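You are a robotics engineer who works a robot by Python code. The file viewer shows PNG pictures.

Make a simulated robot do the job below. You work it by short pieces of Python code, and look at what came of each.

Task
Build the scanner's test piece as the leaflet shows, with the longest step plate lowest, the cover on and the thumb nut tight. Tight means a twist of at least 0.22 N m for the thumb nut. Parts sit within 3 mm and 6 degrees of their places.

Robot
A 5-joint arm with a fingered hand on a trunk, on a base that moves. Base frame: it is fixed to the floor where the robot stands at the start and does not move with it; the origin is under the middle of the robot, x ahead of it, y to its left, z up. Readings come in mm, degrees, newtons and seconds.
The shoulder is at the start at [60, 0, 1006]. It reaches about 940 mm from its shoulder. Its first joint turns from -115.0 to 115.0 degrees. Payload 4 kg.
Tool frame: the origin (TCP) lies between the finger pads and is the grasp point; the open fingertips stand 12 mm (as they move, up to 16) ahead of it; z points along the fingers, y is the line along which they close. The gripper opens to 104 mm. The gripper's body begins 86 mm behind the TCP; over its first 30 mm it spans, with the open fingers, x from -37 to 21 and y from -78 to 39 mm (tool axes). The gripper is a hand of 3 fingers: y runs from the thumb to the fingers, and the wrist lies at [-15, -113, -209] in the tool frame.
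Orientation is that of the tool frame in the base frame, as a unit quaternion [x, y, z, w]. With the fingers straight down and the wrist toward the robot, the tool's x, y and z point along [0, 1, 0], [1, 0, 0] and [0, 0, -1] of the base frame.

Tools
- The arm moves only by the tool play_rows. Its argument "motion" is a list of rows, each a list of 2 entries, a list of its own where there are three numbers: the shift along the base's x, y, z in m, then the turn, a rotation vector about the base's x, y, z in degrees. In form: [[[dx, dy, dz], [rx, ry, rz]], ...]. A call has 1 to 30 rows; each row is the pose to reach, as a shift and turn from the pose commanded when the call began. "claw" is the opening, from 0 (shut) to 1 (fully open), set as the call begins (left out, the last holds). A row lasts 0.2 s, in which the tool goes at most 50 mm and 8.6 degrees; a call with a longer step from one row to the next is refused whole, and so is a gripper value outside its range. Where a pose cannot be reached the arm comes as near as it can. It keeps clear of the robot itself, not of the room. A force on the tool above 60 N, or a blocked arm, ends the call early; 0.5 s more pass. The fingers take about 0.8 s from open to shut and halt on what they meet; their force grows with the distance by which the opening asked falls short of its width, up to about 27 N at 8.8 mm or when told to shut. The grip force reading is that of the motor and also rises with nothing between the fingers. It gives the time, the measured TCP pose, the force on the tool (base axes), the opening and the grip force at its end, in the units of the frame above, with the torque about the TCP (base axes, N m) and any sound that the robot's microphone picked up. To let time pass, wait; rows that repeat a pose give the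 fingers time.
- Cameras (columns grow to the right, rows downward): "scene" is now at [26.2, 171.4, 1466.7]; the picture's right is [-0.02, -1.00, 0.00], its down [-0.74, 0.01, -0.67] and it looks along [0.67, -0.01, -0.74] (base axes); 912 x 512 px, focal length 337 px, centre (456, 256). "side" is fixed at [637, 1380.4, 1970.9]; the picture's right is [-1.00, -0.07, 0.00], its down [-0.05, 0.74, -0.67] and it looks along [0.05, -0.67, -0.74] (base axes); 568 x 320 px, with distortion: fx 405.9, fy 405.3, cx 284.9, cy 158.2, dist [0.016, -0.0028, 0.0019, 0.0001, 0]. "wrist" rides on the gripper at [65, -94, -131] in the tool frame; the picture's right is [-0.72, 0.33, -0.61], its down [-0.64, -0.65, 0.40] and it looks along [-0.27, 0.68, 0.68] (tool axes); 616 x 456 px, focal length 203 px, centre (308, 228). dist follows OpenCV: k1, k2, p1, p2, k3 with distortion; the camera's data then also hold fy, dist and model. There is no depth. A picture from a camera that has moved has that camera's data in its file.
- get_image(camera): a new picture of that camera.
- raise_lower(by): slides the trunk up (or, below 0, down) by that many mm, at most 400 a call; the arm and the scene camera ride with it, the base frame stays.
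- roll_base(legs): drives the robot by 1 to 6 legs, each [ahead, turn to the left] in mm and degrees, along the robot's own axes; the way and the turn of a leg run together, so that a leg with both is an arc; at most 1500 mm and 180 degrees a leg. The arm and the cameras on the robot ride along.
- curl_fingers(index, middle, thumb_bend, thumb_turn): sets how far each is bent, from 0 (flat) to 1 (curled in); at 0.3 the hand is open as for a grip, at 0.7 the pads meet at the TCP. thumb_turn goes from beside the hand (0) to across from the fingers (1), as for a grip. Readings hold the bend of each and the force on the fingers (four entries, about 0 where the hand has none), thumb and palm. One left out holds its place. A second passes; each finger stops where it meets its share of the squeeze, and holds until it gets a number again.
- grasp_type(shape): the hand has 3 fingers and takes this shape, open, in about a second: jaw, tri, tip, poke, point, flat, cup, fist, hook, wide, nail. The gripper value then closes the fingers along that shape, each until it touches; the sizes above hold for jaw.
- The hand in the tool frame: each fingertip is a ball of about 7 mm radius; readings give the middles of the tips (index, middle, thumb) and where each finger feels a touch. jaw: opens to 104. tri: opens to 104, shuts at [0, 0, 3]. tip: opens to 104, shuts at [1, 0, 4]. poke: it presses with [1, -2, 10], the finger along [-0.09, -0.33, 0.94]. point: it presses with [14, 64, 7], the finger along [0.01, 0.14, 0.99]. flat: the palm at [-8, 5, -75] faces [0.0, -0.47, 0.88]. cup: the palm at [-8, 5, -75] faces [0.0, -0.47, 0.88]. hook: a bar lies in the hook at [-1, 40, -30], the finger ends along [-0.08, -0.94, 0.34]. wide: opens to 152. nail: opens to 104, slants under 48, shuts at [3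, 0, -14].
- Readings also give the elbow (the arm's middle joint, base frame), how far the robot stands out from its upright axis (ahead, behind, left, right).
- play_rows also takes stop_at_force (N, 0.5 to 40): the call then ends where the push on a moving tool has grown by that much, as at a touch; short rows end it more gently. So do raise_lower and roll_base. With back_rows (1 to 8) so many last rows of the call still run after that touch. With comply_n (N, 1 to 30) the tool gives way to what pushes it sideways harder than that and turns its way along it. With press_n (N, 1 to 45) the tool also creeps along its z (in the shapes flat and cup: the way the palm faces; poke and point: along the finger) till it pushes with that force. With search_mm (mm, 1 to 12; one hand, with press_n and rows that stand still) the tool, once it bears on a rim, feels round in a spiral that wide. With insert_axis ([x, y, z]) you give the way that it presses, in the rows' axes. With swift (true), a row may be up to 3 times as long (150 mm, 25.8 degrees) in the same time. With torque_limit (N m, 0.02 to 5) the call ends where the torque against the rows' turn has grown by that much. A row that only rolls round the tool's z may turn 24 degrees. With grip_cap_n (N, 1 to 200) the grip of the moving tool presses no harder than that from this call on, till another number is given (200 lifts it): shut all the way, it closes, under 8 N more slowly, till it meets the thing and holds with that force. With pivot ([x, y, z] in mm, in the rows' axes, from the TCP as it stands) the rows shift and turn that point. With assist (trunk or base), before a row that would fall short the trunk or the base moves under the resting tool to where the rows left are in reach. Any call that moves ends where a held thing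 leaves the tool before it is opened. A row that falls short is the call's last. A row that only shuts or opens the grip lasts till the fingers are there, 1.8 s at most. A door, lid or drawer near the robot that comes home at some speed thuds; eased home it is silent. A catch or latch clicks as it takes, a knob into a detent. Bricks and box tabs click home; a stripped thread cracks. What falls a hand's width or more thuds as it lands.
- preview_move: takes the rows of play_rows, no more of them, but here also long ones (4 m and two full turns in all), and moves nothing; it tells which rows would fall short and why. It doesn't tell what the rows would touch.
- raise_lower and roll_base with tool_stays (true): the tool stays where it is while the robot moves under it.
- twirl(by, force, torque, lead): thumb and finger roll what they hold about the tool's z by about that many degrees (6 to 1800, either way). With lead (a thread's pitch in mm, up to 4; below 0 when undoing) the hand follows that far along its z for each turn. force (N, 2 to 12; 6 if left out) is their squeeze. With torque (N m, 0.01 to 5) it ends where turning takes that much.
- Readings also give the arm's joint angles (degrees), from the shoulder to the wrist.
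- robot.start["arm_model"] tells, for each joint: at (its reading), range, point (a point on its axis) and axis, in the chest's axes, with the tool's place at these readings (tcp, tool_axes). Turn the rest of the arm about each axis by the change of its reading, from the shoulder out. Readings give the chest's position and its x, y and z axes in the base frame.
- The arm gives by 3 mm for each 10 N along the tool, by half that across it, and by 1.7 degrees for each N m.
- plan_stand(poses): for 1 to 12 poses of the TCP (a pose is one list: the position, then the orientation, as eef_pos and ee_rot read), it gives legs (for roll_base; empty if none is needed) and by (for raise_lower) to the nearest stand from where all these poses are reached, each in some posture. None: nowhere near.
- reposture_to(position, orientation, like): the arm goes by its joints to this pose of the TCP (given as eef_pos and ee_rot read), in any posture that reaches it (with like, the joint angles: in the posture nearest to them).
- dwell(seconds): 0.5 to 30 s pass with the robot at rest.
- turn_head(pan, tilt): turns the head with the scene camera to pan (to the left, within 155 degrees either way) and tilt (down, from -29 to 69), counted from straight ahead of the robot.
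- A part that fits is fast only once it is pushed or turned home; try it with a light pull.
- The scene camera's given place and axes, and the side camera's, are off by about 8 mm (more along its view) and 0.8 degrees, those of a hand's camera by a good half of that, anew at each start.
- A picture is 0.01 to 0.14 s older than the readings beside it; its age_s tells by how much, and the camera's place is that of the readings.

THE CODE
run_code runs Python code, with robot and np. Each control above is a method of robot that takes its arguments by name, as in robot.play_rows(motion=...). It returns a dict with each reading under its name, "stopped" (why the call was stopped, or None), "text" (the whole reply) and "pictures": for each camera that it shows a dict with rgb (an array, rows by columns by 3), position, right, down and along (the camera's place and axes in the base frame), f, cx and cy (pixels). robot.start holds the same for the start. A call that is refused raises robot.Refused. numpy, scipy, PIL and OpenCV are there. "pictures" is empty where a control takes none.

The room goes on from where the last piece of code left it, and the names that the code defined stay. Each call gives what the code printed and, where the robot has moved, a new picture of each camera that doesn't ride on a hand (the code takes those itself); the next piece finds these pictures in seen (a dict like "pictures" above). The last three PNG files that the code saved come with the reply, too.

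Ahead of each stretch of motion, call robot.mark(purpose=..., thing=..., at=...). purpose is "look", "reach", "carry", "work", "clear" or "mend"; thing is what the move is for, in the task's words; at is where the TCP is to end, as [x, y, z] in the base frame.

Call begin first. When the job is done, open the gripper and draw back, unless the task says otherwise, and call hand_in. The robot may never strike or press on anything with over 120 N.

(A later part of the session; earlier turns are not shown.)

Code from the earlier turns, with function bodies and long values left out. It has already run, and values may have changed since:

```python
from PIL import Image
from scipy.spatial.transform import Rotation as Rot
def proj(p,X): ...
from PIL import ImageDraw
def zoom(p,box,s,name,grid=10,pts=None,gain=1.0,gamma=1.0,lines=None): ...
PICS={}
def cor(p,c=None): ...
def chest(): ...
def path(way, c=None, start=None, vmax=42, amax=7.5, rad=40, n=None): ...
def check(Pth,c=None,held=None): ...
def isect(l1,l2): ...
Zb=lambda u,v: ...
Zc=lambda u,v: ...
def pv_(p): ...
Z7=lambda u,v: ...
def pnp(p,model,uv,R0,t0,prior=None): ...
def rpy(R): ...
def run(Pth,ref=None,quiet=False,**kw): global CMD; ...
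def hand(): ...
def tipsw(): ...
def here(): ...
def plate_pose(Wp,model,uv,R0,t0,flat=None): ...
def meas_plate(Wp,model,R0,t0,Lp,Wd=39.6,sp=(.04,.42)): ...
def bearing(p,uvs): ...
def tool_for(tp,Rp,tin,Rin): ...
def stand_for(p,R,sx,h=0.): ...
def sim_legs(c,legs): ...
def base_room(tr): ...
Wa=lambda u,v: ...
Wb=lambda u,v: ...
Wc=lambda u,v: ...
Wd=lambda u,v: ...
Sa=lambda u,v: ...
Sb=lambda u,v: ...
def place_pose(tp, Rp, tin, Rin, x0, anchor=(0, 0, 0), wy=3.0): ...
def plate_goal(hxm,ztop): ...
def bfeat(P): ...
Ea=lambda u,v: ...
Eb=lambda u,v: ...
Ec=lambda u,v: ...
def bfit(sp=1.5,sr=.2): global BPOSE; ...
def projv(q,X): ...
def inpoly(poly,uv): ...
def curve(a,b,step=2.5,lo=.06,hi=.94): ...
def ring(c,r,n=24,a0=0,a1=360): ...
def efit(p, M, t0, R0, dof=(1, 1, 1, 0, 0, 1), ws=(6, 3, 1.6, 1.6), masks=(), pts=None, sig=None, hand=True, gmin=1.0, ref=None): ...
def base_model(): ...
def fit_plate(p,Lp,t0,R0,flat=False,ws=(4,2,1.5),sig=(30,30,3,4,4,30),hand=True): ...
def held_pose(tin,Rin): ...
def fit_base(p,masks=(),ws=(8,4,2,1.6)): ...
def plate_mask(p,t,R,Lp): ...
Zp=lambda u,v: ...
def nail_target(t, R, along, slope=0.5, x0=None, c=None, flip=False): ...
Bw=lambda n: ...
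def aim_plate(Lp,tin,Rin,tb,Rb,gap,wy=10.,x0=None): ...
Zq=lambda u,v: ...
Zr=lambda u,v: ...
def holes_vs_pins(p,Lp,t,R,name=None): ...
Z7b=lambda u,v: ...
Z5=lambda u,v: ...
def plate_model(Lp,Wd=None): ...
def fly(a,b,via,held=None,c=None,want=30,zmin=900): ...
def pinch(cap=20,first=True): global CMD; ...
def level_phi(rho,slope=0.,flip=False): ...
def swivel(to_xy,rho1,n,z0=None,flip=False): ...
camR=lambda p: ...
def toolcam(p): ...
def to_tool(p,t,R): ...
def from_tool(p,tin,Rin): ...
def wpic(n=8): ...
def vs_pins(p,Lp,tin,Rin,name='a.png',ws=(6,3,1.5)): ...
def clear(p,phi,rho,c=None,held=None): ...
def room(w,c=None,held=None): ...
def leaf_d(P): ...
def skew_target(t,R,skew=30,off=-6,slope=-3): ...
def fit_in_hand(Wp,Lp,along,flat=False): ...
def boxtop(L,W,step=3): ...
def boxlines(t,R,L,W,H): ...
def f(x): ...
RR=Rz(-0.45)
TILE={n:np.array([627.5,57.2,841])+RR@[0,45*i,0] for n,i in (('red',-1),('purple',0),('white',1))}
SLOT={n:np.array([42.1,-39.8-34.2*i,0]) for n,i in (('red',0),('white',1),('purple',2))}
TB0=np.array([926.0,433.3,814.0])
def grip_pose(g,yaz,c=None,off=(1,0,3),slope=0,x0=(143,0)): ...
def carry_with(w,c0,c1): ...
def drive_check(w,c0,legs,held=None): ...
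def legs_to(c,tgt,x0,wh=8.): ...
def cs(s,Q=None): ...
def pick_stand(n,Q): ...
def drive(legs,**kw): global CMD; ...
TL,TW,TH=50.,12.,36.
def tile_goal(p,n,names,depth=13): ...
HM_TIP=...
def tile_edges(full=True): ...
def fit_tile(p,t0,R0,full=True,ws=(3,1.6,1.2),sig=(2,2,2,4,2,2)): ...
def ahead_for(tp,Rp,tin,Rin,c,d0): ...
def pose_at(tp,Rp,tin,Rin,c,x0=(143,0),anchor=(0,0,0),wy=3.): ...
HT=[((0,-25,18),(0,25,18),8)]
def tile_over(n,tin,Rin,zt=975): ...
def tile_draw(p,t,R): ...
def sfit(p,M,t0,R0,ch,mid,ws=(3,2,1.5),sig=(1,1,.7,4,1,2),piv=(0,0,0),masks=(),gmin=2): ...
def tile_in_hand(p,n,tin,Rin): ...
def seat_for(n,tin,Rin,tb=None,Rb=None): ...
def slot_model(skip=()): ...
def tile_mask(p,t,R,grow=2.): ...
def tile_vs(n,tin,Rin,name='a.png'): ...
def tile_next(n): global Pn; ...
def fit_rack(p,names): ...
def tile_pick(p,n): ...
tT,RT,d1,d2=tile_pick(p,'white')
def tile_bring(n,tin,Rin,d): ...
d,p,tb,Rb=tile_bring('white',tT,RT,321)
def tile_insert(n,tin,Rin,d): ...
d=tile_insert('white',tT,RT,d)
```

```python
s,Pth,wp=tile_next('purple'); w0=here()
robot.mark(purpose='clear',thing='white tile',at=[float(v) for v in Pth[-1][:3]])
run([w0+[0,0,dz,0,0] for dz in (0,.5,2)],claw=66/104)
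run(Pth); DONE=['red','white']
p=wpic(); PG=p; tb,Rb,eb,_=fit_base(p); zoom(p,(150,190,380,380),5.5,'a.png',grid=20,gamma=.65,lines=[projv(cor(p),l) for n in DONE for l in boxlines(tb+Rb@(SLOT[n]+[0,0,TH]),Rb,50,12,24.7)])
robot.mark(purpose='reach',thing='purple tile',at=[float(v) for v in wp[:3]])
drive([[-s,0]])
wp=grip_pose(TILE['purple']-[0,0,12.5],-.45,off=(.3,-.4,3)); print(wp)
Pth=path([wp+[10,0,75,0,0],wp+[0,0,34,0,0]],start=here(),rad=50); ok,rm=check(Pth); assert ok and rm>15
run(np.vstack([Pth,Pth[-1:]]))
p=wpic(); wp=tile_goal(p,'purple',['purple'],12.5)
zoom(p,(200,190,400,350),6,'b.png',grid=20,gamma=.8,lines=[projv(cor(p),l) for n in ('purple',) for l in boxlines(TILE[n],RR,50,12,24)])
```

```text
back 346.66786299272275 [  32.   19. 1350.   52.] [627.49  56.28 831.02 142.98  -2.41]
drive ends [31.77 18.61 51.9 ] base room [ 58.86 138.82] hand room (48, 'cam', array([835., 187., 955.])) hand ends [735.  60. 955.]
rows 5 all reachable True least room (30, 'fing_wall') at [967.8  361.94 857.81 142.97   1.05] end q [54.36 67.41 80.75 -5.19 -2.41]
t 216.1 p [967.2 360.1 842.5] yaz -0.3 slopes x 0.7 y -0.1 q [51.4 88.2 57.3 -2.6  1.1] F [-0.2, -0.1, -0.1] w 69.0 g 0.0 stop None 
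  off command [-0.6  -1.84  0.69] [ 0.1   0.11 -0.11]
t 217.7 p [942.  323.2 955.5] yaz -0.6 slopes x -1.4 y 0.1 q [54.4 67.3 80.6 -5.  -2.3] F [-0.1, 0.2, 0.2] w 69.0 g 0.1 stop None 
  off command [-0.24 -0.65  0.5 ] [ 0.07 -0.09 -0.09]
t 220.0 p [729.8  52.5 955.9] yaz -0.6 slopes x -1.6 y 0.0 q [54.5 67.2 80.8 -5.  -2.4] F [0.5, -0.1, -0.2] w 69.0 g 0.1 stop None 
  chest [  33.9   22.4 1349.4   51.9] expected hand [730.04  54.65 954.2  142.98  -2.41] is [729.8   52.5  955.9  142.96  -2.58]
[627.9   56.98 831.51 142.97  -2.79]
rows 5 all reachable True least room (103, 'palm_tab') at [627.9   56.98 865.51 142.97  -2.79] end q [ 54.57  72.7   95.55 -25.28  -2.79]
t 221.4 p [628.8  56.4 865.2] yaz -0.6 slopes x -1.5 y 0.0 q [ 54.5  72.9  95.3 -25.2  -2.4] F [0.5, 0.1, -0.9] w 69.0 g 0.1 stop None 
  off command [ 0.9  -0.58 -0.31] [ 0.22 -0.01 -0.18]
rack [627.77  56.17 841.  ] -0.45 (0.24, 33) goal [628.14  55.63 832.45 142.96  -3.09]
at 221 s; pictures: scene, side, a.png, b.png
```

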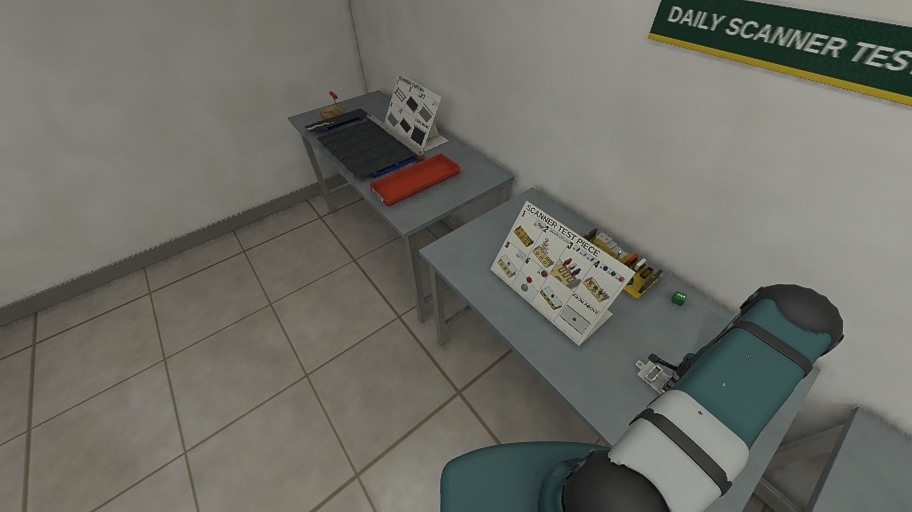

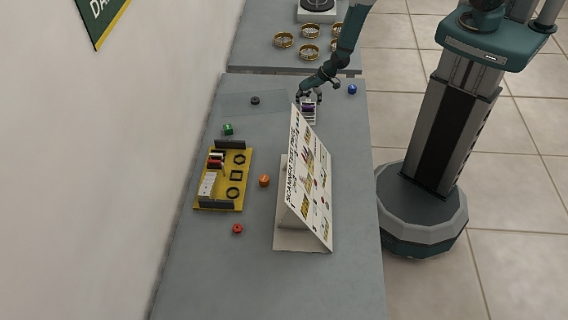

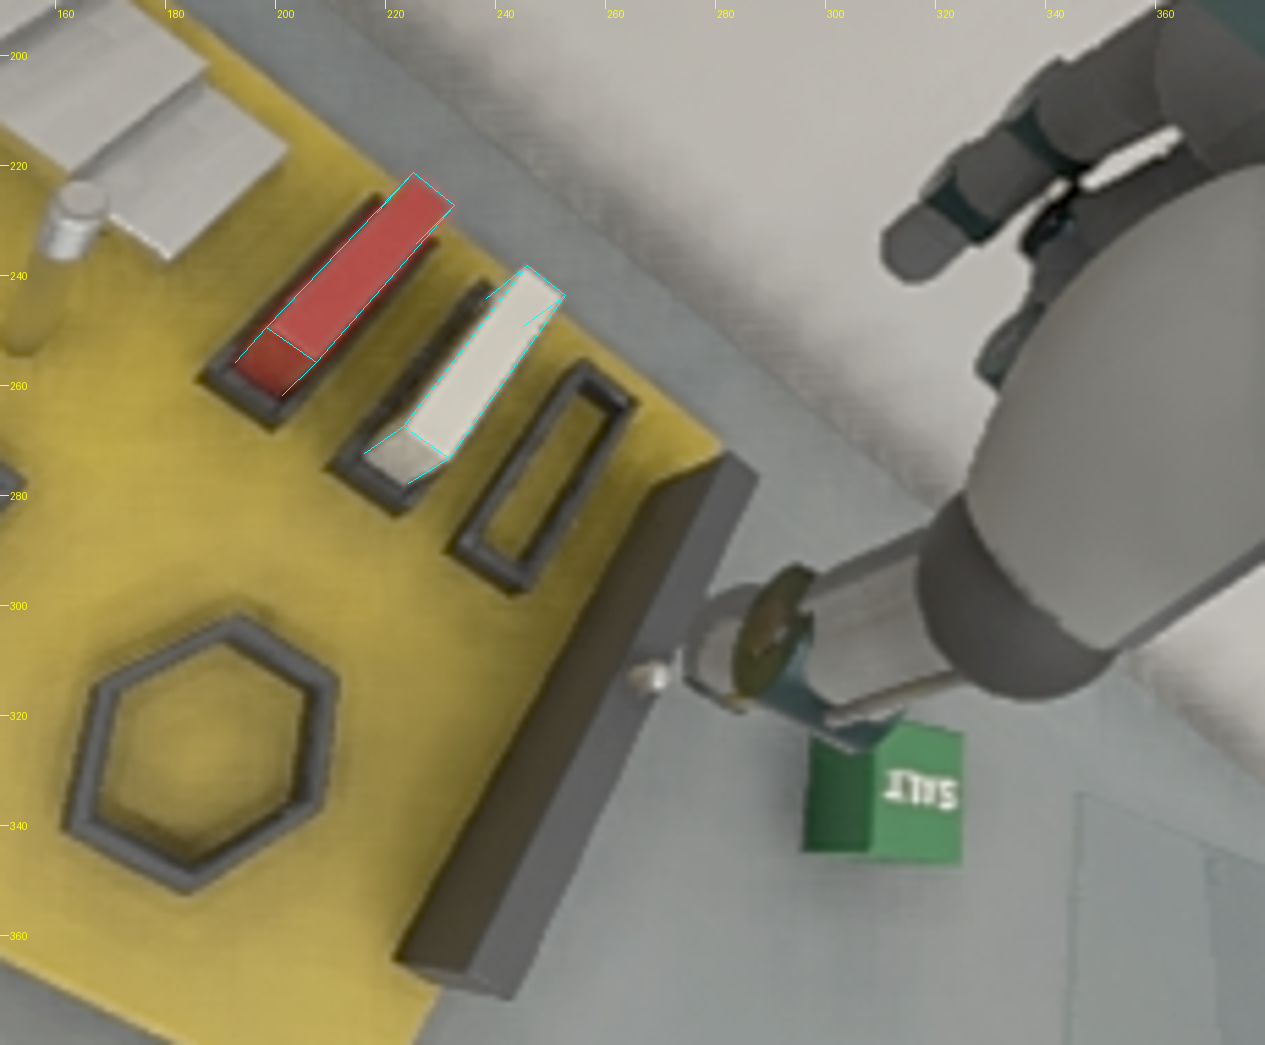

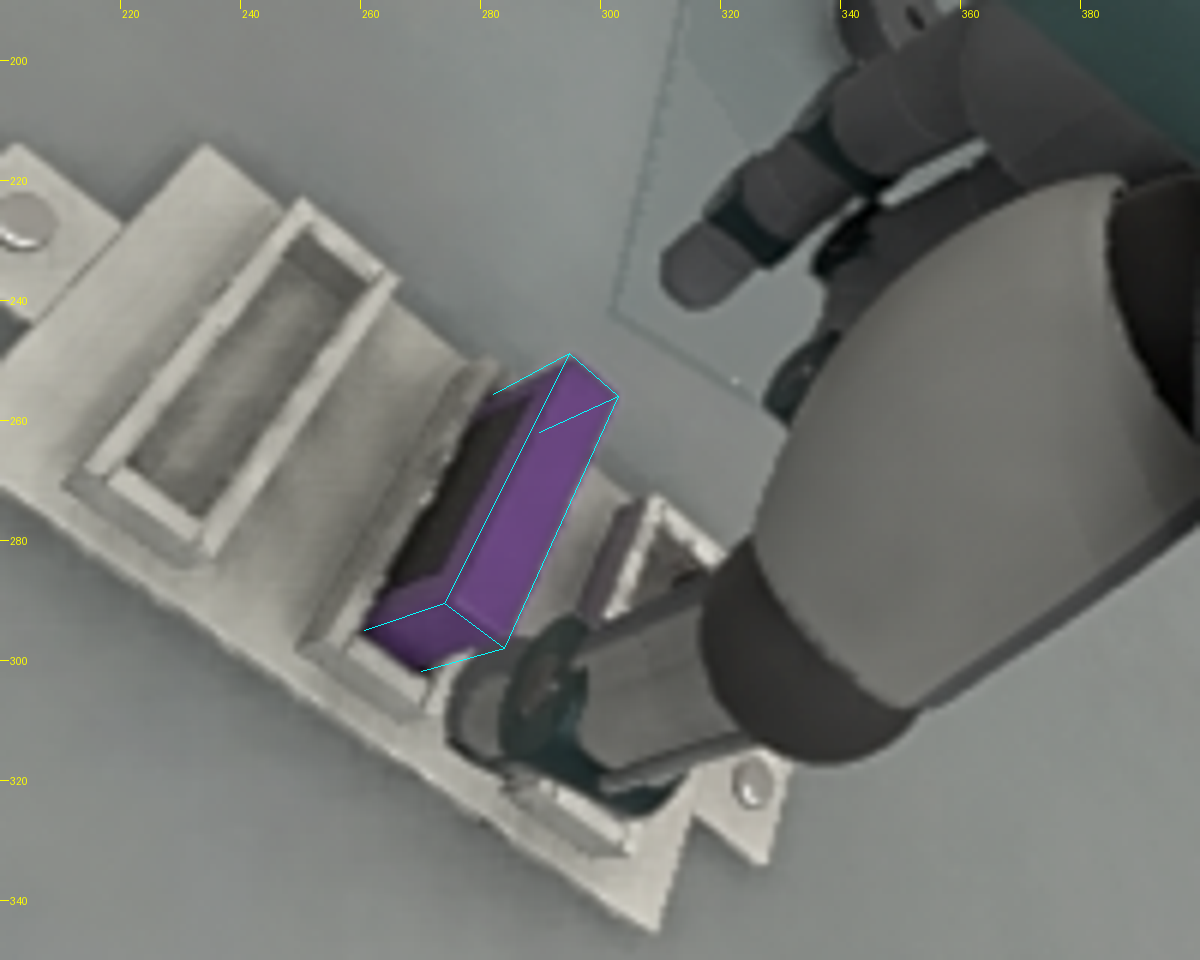

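```python
tT,RT,d1,d2=tile_pick(p,'purple')
```

```text
rack [627.77  56.17 841.  ] -0.45 (0.24, 33) goal [628.14  55.63 832.45 142.96  -3.09]
t 222.7 p [629.   56.5 833.2] yaz -0.5 slopes x -1.7 y 0.1 q [ 54.5  78.2  90.5 -25.7  -2.8] F [-0.2, 1.0, 0.6] w 69.0 g 0.0 stop None 
  off command [0.86 0.87 0.75] [ 0.16 -0.09 -0.14]
t 224.4 p [628.9  56.1 833. ] yaz -0.5 slopes x -1.7 y -0.1 q [ 54.6  78.2  90.5 -25.7  -2.8] F [-0.6, -0.5, 0.5] w 44.5 g 13.8 stop None 
  off command [0.76 0.47 0.55] [ 0.16  0.07 -0.15]
  shape tip bend [0.54, 0.95, 0.52, 1.0] ff [12.3, 0.1, 0.1, 0.0, 12.4, 0.1] tips [[-0.1, 28.2, 4.6], [-8.8, -4.5, -50.8], [-0.1, -32.0, 2.7]] ['touch: [[0.2, 23.9, 4.4], -, [-0.4, -25.8, 2.6]]']
at grip [625.98  58.15 840.87] [ 0.03 -0.    0.  ] (0.08, 28, array([-1.52,  0.93, -0.13,  0.  ,  0.  ,  0.48]))
drive 353.6704051165784 [ 252.  301. 1350.   52.] seat [968.35 323.14 840.71 143.03  -2.81] [-0.  0. -0.]
drive ends [251.56 300.89  51.89] base room [ 45.88 140.1 ] hand room (37, 'fing_wall', array([961., 314., 965.])) hand ends [961. 314. 965.]
rows 4 all reachable True least room (107, 'upper_mast') at [670.11  51.92 917.41 142.99  -3.  ] end q [55.12 68.39 75.75 -1.1  -2.81]
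t 226.5 p [749.5  45.1 967. ] yaz -1.0 slopes x -1.7 y -0.1 q [55.  68.2 75.7 -0.8 -2.8] F [-0.1, 0.1, 0.2] w 43.1 g 14.0 stop None 
  off command [-0.59  0.25  2.  ] [-0.01 -0.   -0.  ]
  shape tip bend [0.54, 1.0, 0.55, 1.0] ff [13.2, 0.0, 0.0, 0.1, 13.2, 0.0] tips [[-1.1, 27.6, 3.9], [-9.1, -2.5, -58.1], [-0.1, -32.0, 2.7]] ['touch: [[-1.6, 23.8, 3.8], -, [0.2, -26.4, 2.7]]']
tile [750.03  45.76 974.96] [-1.08 -0.06 -2.19] (0.17, 74, array([ 1.02, -1.08, -0.31, -2.16, -0.01, -0.77]))
[ 0.88 -0.11 -9.  ] drive 353.6704051165784 296.8291974884757
at 226 s; pictures: scene, side, b.png, a.png
```

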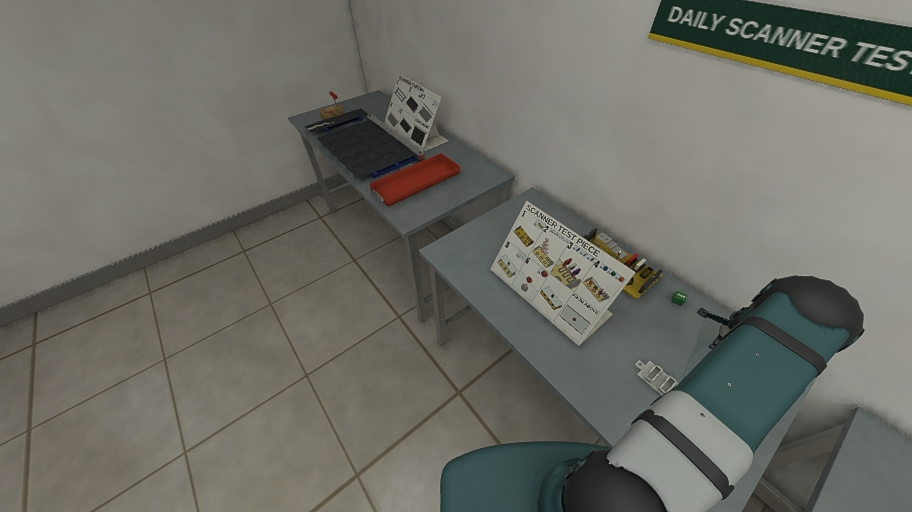

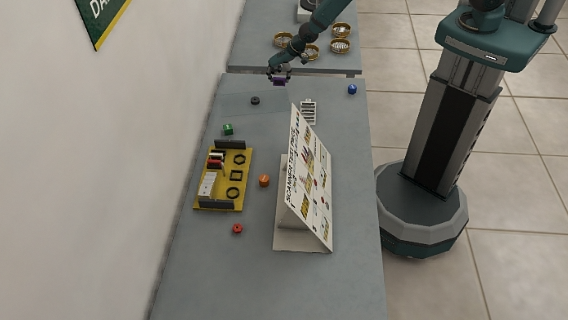

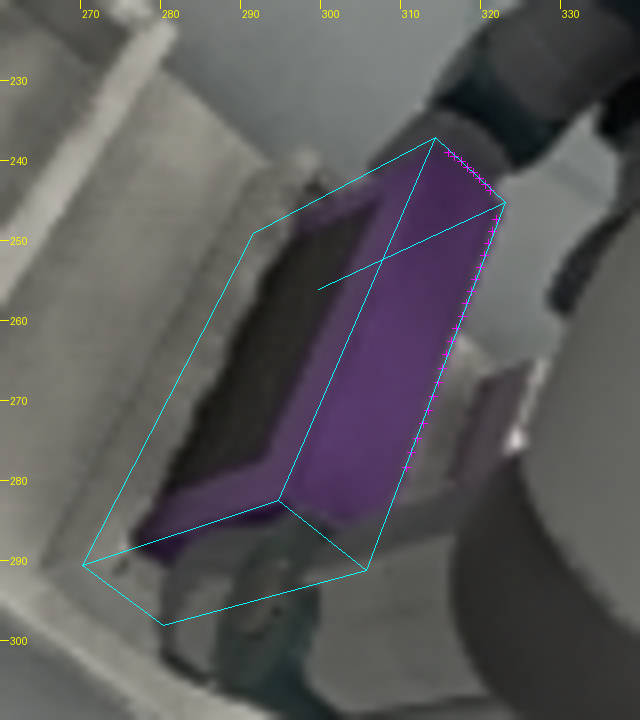

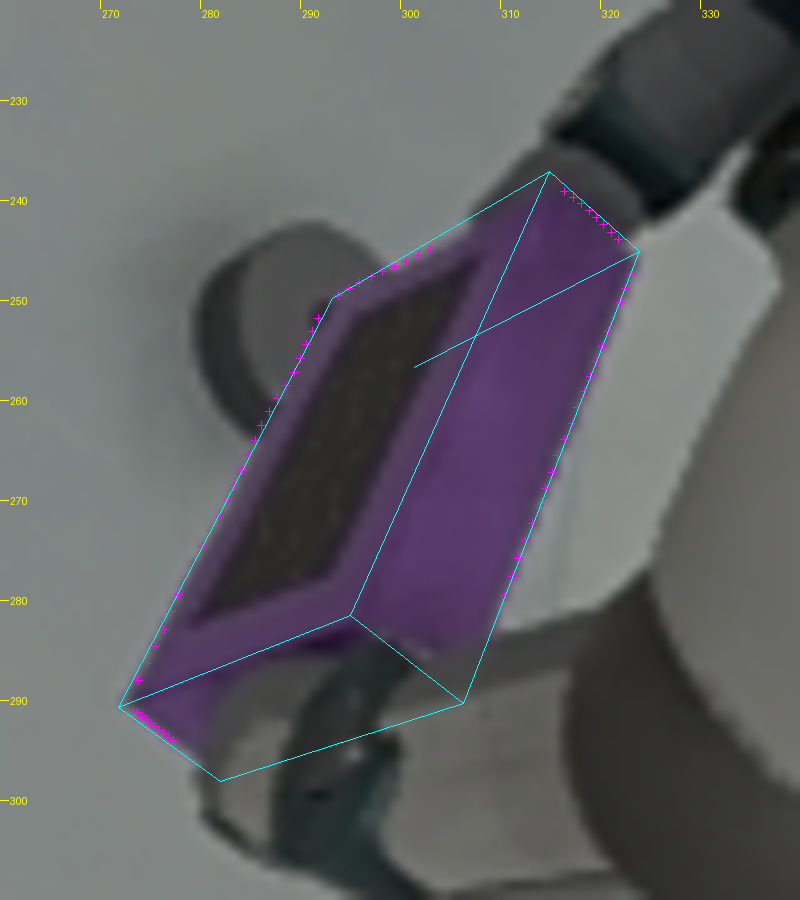

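```python
RT2=RT@Rot.from_rotvec(np.radians([1.6,0,.3])).as_matrix(); tT=tT+RT@[0,0,-18]-RT2@[0,0,-18]; RT=RT2
print(ahead_for(TB0+RR@SLOT['purple']+[0,0,TH],RR,tT,RT,chest(),400.))
d,p,tb,Rb=tile_bring('purple',tT,RT,340)
```

```text
336.5972320876652
t 229.0 p [960.4 312.3 966.9] yaz -1.0 slopes x -1.7 y 0.1 q [55.  68.2 75.8 -1.1 -2.8] F [-0.3, 0.9, -0.3] w 43.1 g 13.8 stop None 
  chest [ 243.   289.4 1350.3   51.9] expected hand [959.79 311.75 965.3  143.03  -2.81] is [960.4  312.3  966.9  142.87  -2.78]
[967.34 324.25 841.01 143.07  -2.08] [-0.12  0.   -0.01]
rows 5 all reachable True least room (31, 'fing_wall') at [967.19 323.99 899.8  143.06  -2.1 ] end q [54.08 85.37 59.79 -2.1  -2.08]
t 230.3 p [966.2 322.9 861.9] yaz -0.7 slopes x -1.2 y -0.4 q [54.1 85.2 59.9 -1.9 -2. ] F [0.6, 0.4, -0.8] w 43.1 g 14.1 stop None 
  off command [-1.14 -1.35  0.89] [ 0.03  0.31 -0.28]
base [926.24 433.73 815.24] -0.45 (0.18, 116) tile [965.64 323.69 870.97] [-0.57 -0.23  0.03] slot rim - tile bottom [ 1.99  1.49 -8.43]
at 230 s; pictures: scene, side, a.png
```

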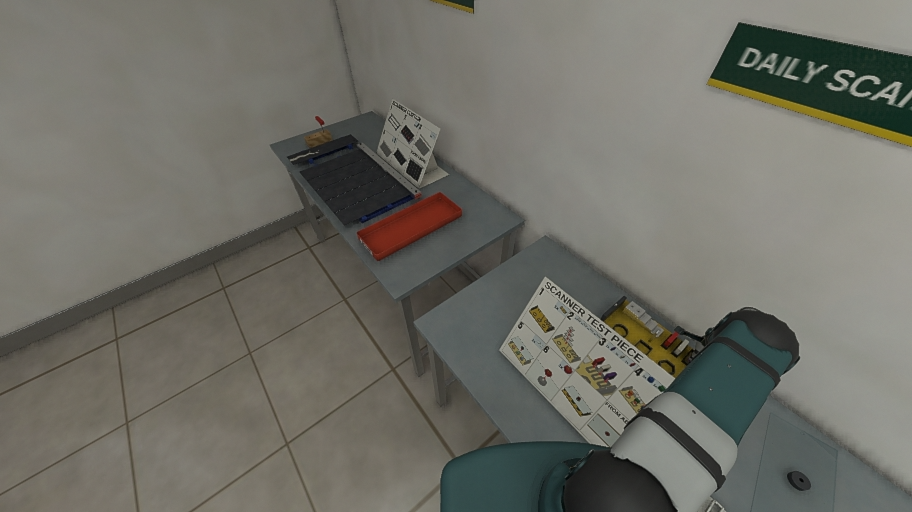

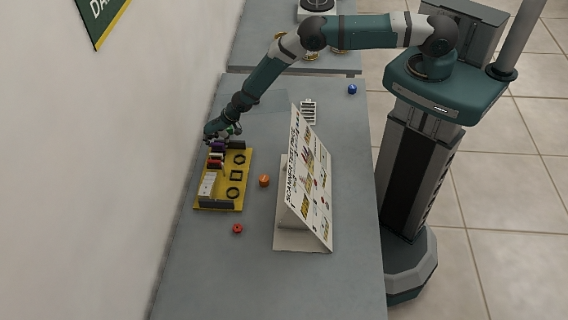

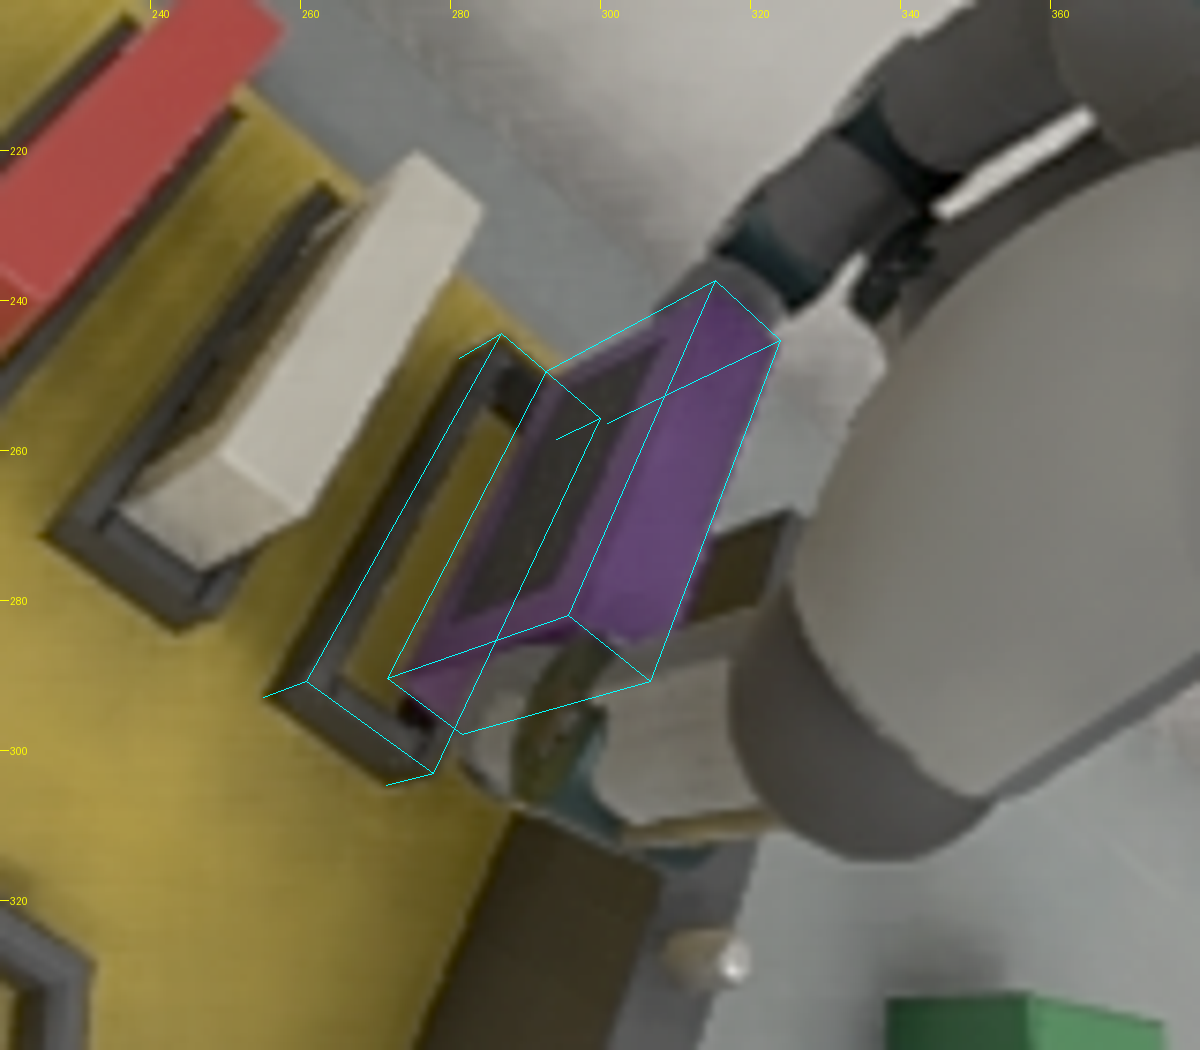

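```python
tT=tT+RT@[0,-.5,0]; d[1]+=.5; d[0]-=.4
d=tile_insert('purple',tT,RT,d)
```

```text
t 231.2 p [965.3 326.  855.9] yaz -0.5 slopes x -1.1 y -0.4 q [53.9 86.3 58.6 -1.6 -1.8] F [0.4, 0.4, 0.3] w 43.1 g 14.2 stop None 
  off command [-3.64 -0.24 -0.18] [ 0.2   0.32 -0.29]
base [926.01 432.05 812.97] -0.32 (0.24, 112) tile [966.65 325.2  863.89] [-0.39 -0.28  0.04] slot rim - tile bottom [ 1.03 -1.61 -3.62]
t 232.5 p [968.5 323.3 850.8] yaz -0.5 slopes x -1.2 y -0.4 q [54.  87.5 56.8 -1.1 -1.9] F [-0.6, -0.8, -0.7] w 43.6 g 13.7 stop stopped in row 4: the force on the tool changed by as much as was asked; the commanded pose now lies on the row's line, as far along as the tool got 
  off command [-1.47 -1.33  0.  ] [ 0.03  0.32 -0.15]
  shape tip bend [0.54, 1.0, 0.55, 1.0] ff [13.1, 0.1, 0.0, 0.0, 13.1, 0.0] tips [[-1.0, 27.4, 4.7], [-9.1, -2.5, -58.1], [0.2, -32.1, 3.5]] ['touch: [[-0.3, 23.3, 4.2], -, [-0.1, -27.2, 3.2]]']
base [925.18 433.83 814.68] -0.31 (0.22, 104) tile [967.76 325.56 860.89] [-0.42 -0.21  0.05] slot rim - tile bottom [-0.94 -0.19  1.09]
at 232 s; pictures: scene, side, b.png, a.png
```

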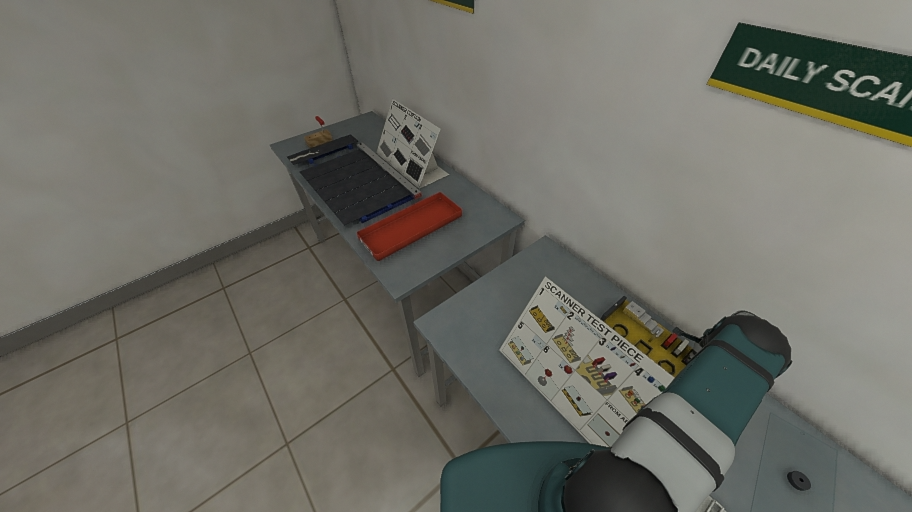

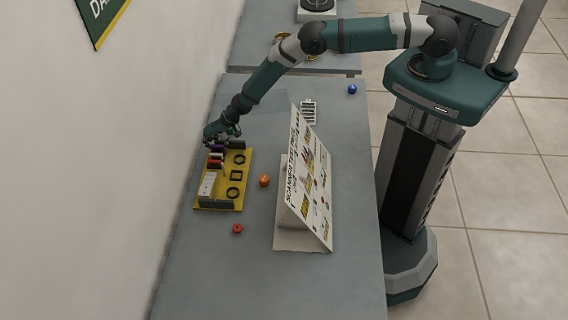

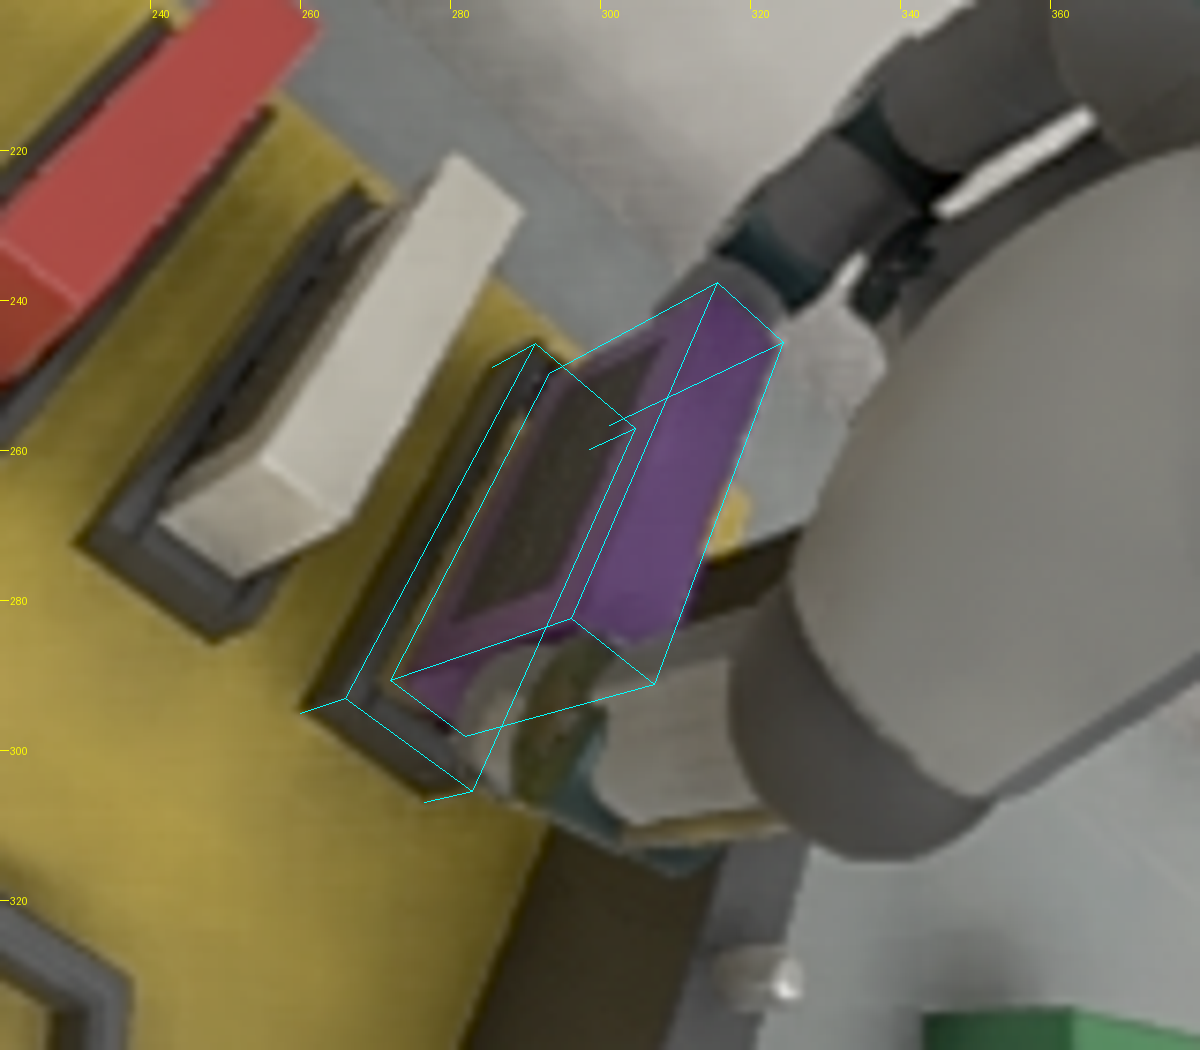

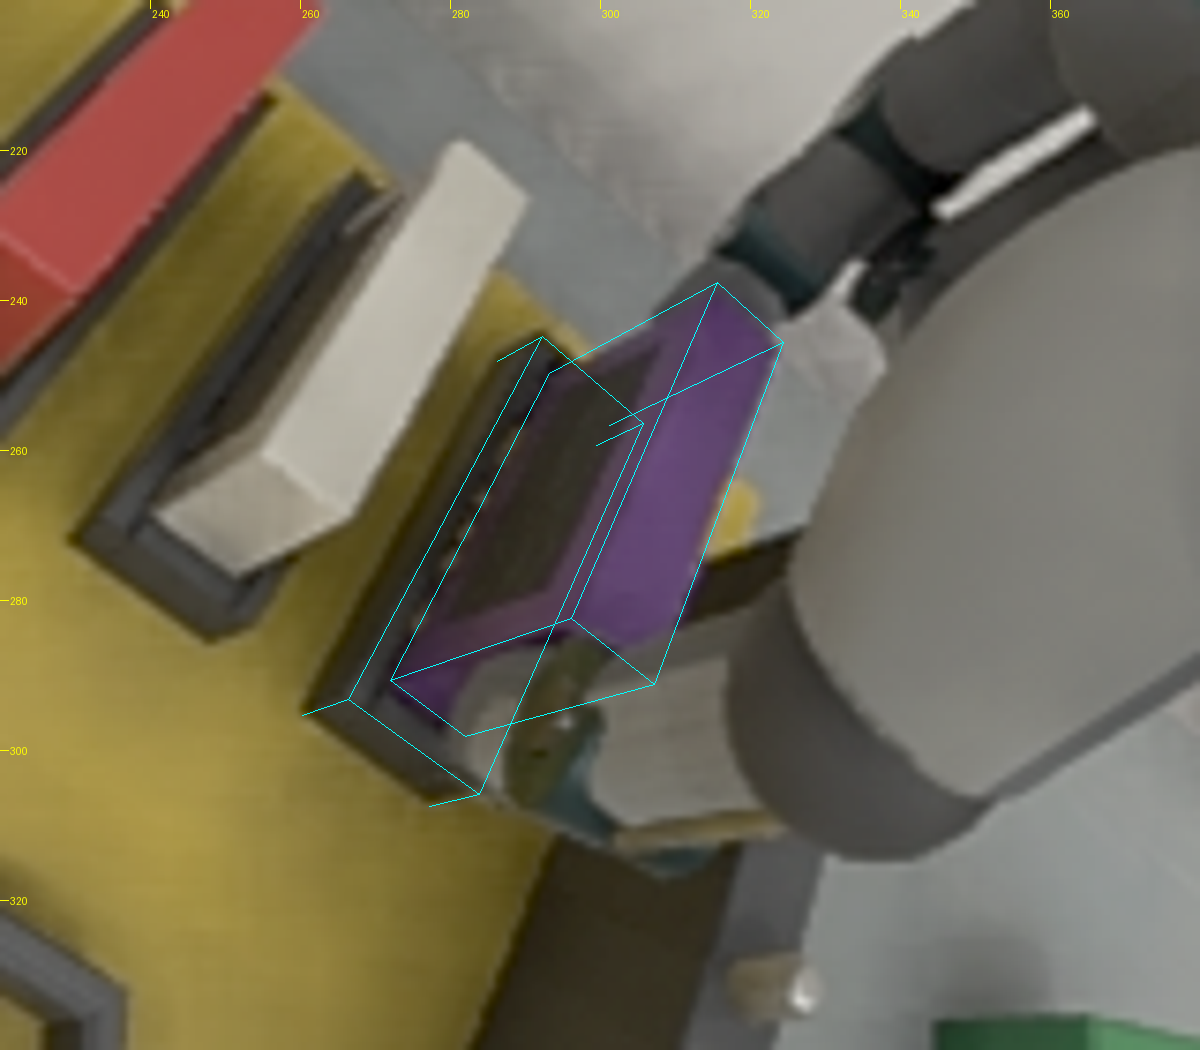

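```python
w0=here(); r=run([w0+[-.8,0,-z,0,0] for z in (1.5,4.5,7.5,10,11.5,12.3)],stop_at_force=8); hand(); d,p,tb,Rb=tile_vs('purple',tT,RT)
```

```text
t 233.8 p [967.5 323.6 840.7] yaz -0.7 slopes x -1.1 y -0.3 q [54.  89.5 54.8 -1.1 -1.9] F [-2.7, 0.6, 4.3] w 43.5 g 14.3 stop None 
  off command [-1.67 -1.03  2.2 ] [ 0.12  0.23 -0.28]
  shape tip bend [0.54, 1.0, 0.54, 1.0] ff [12.4, 0.0, 0.0, 0.0, 14.3, 0.0] tips [[1.6, 28.2, 3.4], [-9.1, -2.5, -58.1], [0.0, -31.0, 2.6]] ['touch: [[0.2, 23.8, 3.8], -, [-0.1, -25.9, 3.6]]']
base [925.37 432.51 813.51] -0.33 (0.23, 97) tile [967.44 324.23 849.52] [-0.43 -0.08  0.03] slot rim - tile bottom [-0.54 -0.18 11.29]
at 234 s; pictures: scene, side, a.png
```

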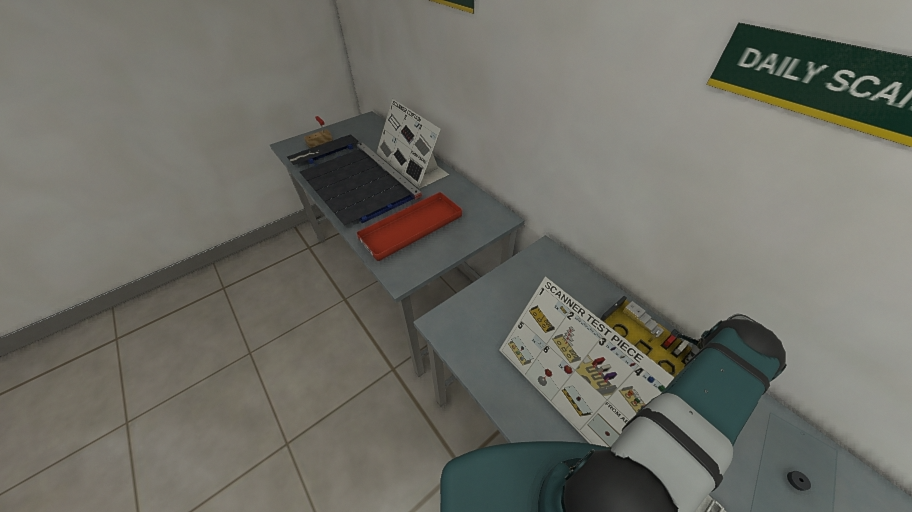

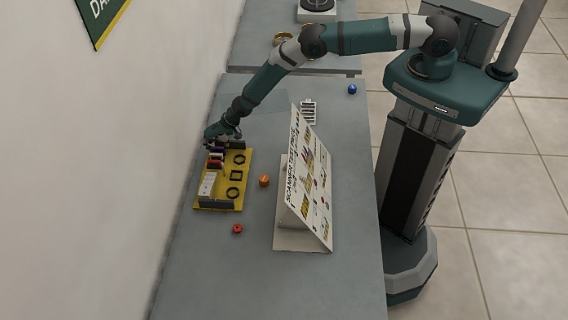

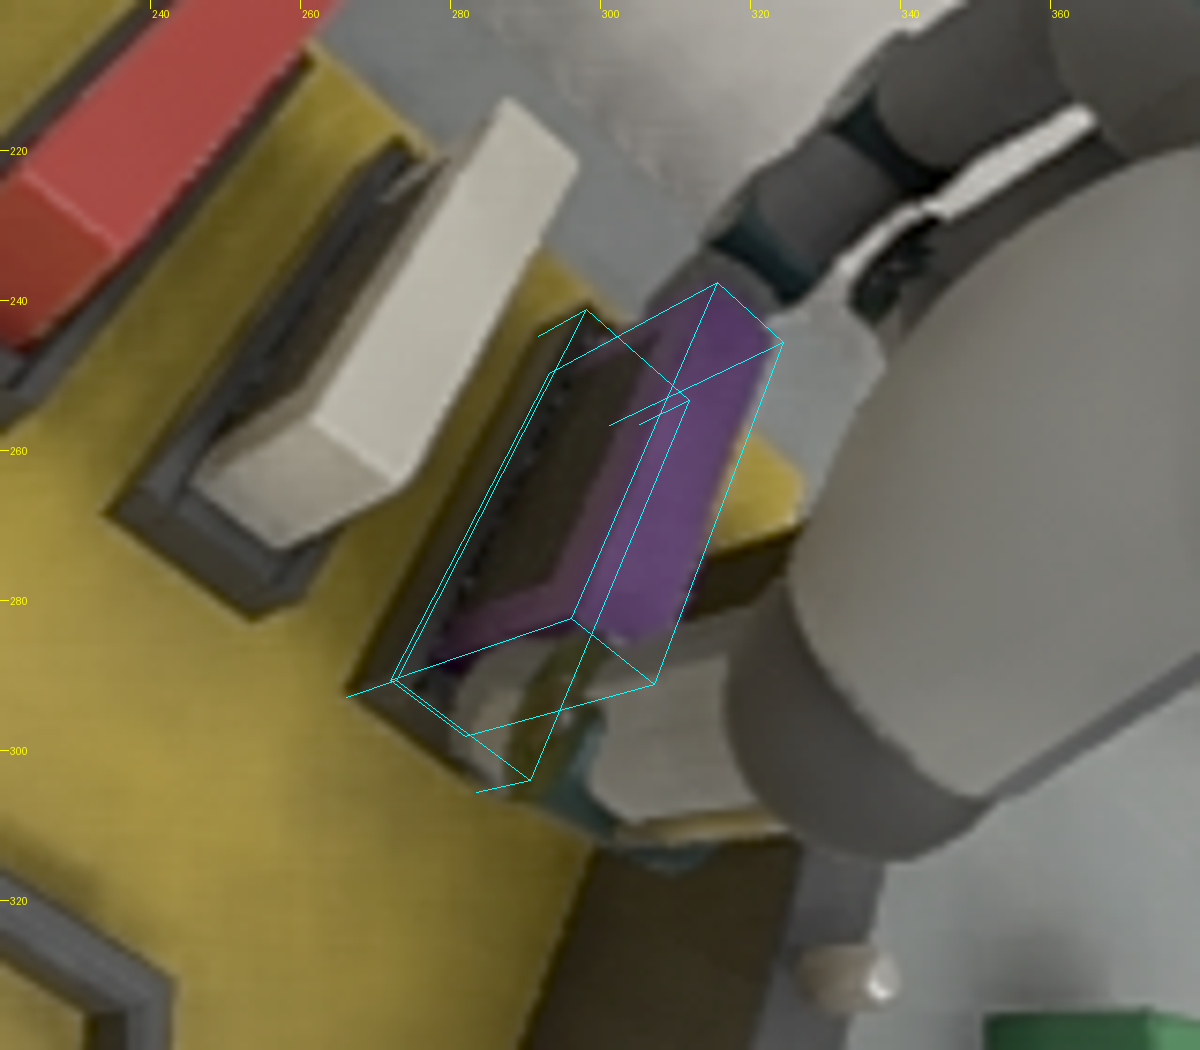

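```python
def where(P,maxd=500):
    out=[]
    for n in PICS:
        q=cor(PICS[n]); u=proj(q,np.array(P,float)); H,W_=q['rgb'].shape[:2]; dd=np.linalg.norm(q['position']-P)
        if 12<u[0]<W_-12 and 12<u[1]<H-12 and (np.array(P)-q['position'])@q['along']>0 and dd<maxd and not (n[0]=='W' and inpoly(HM_TIP,u[None])[0]): out.append((n,u.round(),round(dd)))
    return out
def sheet(P,names,name,half=45,cols=4,lines=None):
    ims=[]
    for n in names:
        q=cor(PICS[n]); u=proj(q,np.array(P,float)); r=max(8,half*q['f']/((np.array(P)-q['position'])@q['along'])); b=np.round([u[0]-r,u[1]-r,u[0]-r+2*round(r),u[1]-r+2*round(r)])
        im=zoom(PICS[n],b,420/(b[2]-b[0]),None,grid=10,gamma=.75,lines=None if lines is None else [projv(q,l) for l in lines]).resize((420,420)); ImageDraw.Draw(im).text((200,400),n,fill=(255,255,255)); ims.append(im)
    S=Image.new('RGB',(420*cols,420*((len(ims)+cols-1)//cols)))
    for i,im in enumerate(ims): S.paste(im,(420*(i%cols),420*(i//cols)))
    S.save(name)
for P in [(949,192,820),(432,-100,820),(776,450,820)]: print(P,where(P,480))
```

```text
(949, 192, 820) [('W11', array([460., 419.]), 410), ('W26', array([466., 426.]), 448), ('W31', array([510., 437.]), 425), ('W32', array([510., 437.]), 422), ('W33', array([533., 444.]), 416), ('W34', array([468., 421.]), 450), ('W41', array([513., 435.]), 424), ('W42', array([514., 433.]), 421), ('W43', array([538., 439.]), 411), ('W44', array([479., 428.]), 451), ('W51', array([461., 415.]), 451), ('W52', array([275.,  85.]), 479), ('W53', array([286.,  67.]), 461), ('W55', array([408., 381.]), 330), ('W56', array([425., 384.]), 318), ('W57', array([331., 348.]), 376), ('W58', array([312., 119.]), 458), ('W59', array([322., 106.]), 449), ('W60', array([256., 182.]), 400), ('W61', array([380.,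 367.]), 308), ('W62', array([384., 371.]), 307), ('W63', array([396., 369.]), 298), ('W64', array([311., 335.]), 355), ('W65', array([295.,  98.]), 462), ('W66', array([307.,  83.]), 451), ('W67', array([233., 151.]), 417), ('W68', array([358., 352.]), 283), ('W69', array([364., 354.]), 280), ('W70', array([366., 356.]), 278), ('W71', array([374., 355.]), 270)]
(432, -100, 820) [('W0', array([154., 272.]), 350), ('W1', array([141., 133.]), 325), ('W2', array([125.,  82.]), 291), ('W3', array([135., 129.]), 293), ('W4', array([126., 116.]), 283), ('W5', array([135., 137.]), 295), ('W6', array([170.,  86.]), 283), ('W7', array([170.,  86.]), 283), ('W8', array([177.,  49.]), 271), ('W9', array([177.,  78.]), 285)]
(776, 450, 820) []
at 234 s; pictures: none, as the robot has not moved
```

```python
def prism(n,r,H,t,yaw):
    a=np.radians(yaw+180/n+360/n*np.arange(n)); c=np.c_[r/np.cos(np.pi/n)*np.cos(a),r/np.cos(np.pi/n)*np.sin(a),np.zeros(n)]+t
    return [np.vstack([c,c[:1]]),np.vstack([c,c[:1]])-[0,0,H]]+([np.array([k,k-[0,0,H]]) for k in c] if n<10 else [])
sheet((949,192,818),['W55','W57','W61','W63','W68','W71','W51','W60'],'a.png')
sheet((432,-100,818),['W0','W1','W2','W3','W4','W6','W8','W9'],'b.png')
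print(where((776,450,820),2000))
```

```text
[('S0', array([361., 215.]), 1036), ('D0', array([264., 180.]), 1483), ('S1', array([361., 215.]), 1036), ('S2', array([361., 215.]), 1036), ('D2', array([264., 180.]), 1483), ('S3', array([501., 380.]), 1081), ('W10', array([224., 269.]), 525), ('S4', array([501., 381.]), 1080), ('D4', array([264., 180.]), 1483), ('S5', array([501., 381.]), 1080), ('S6', array([501., 381.]), 1080)]
at 234 s; pictures: a.png, b.png
```

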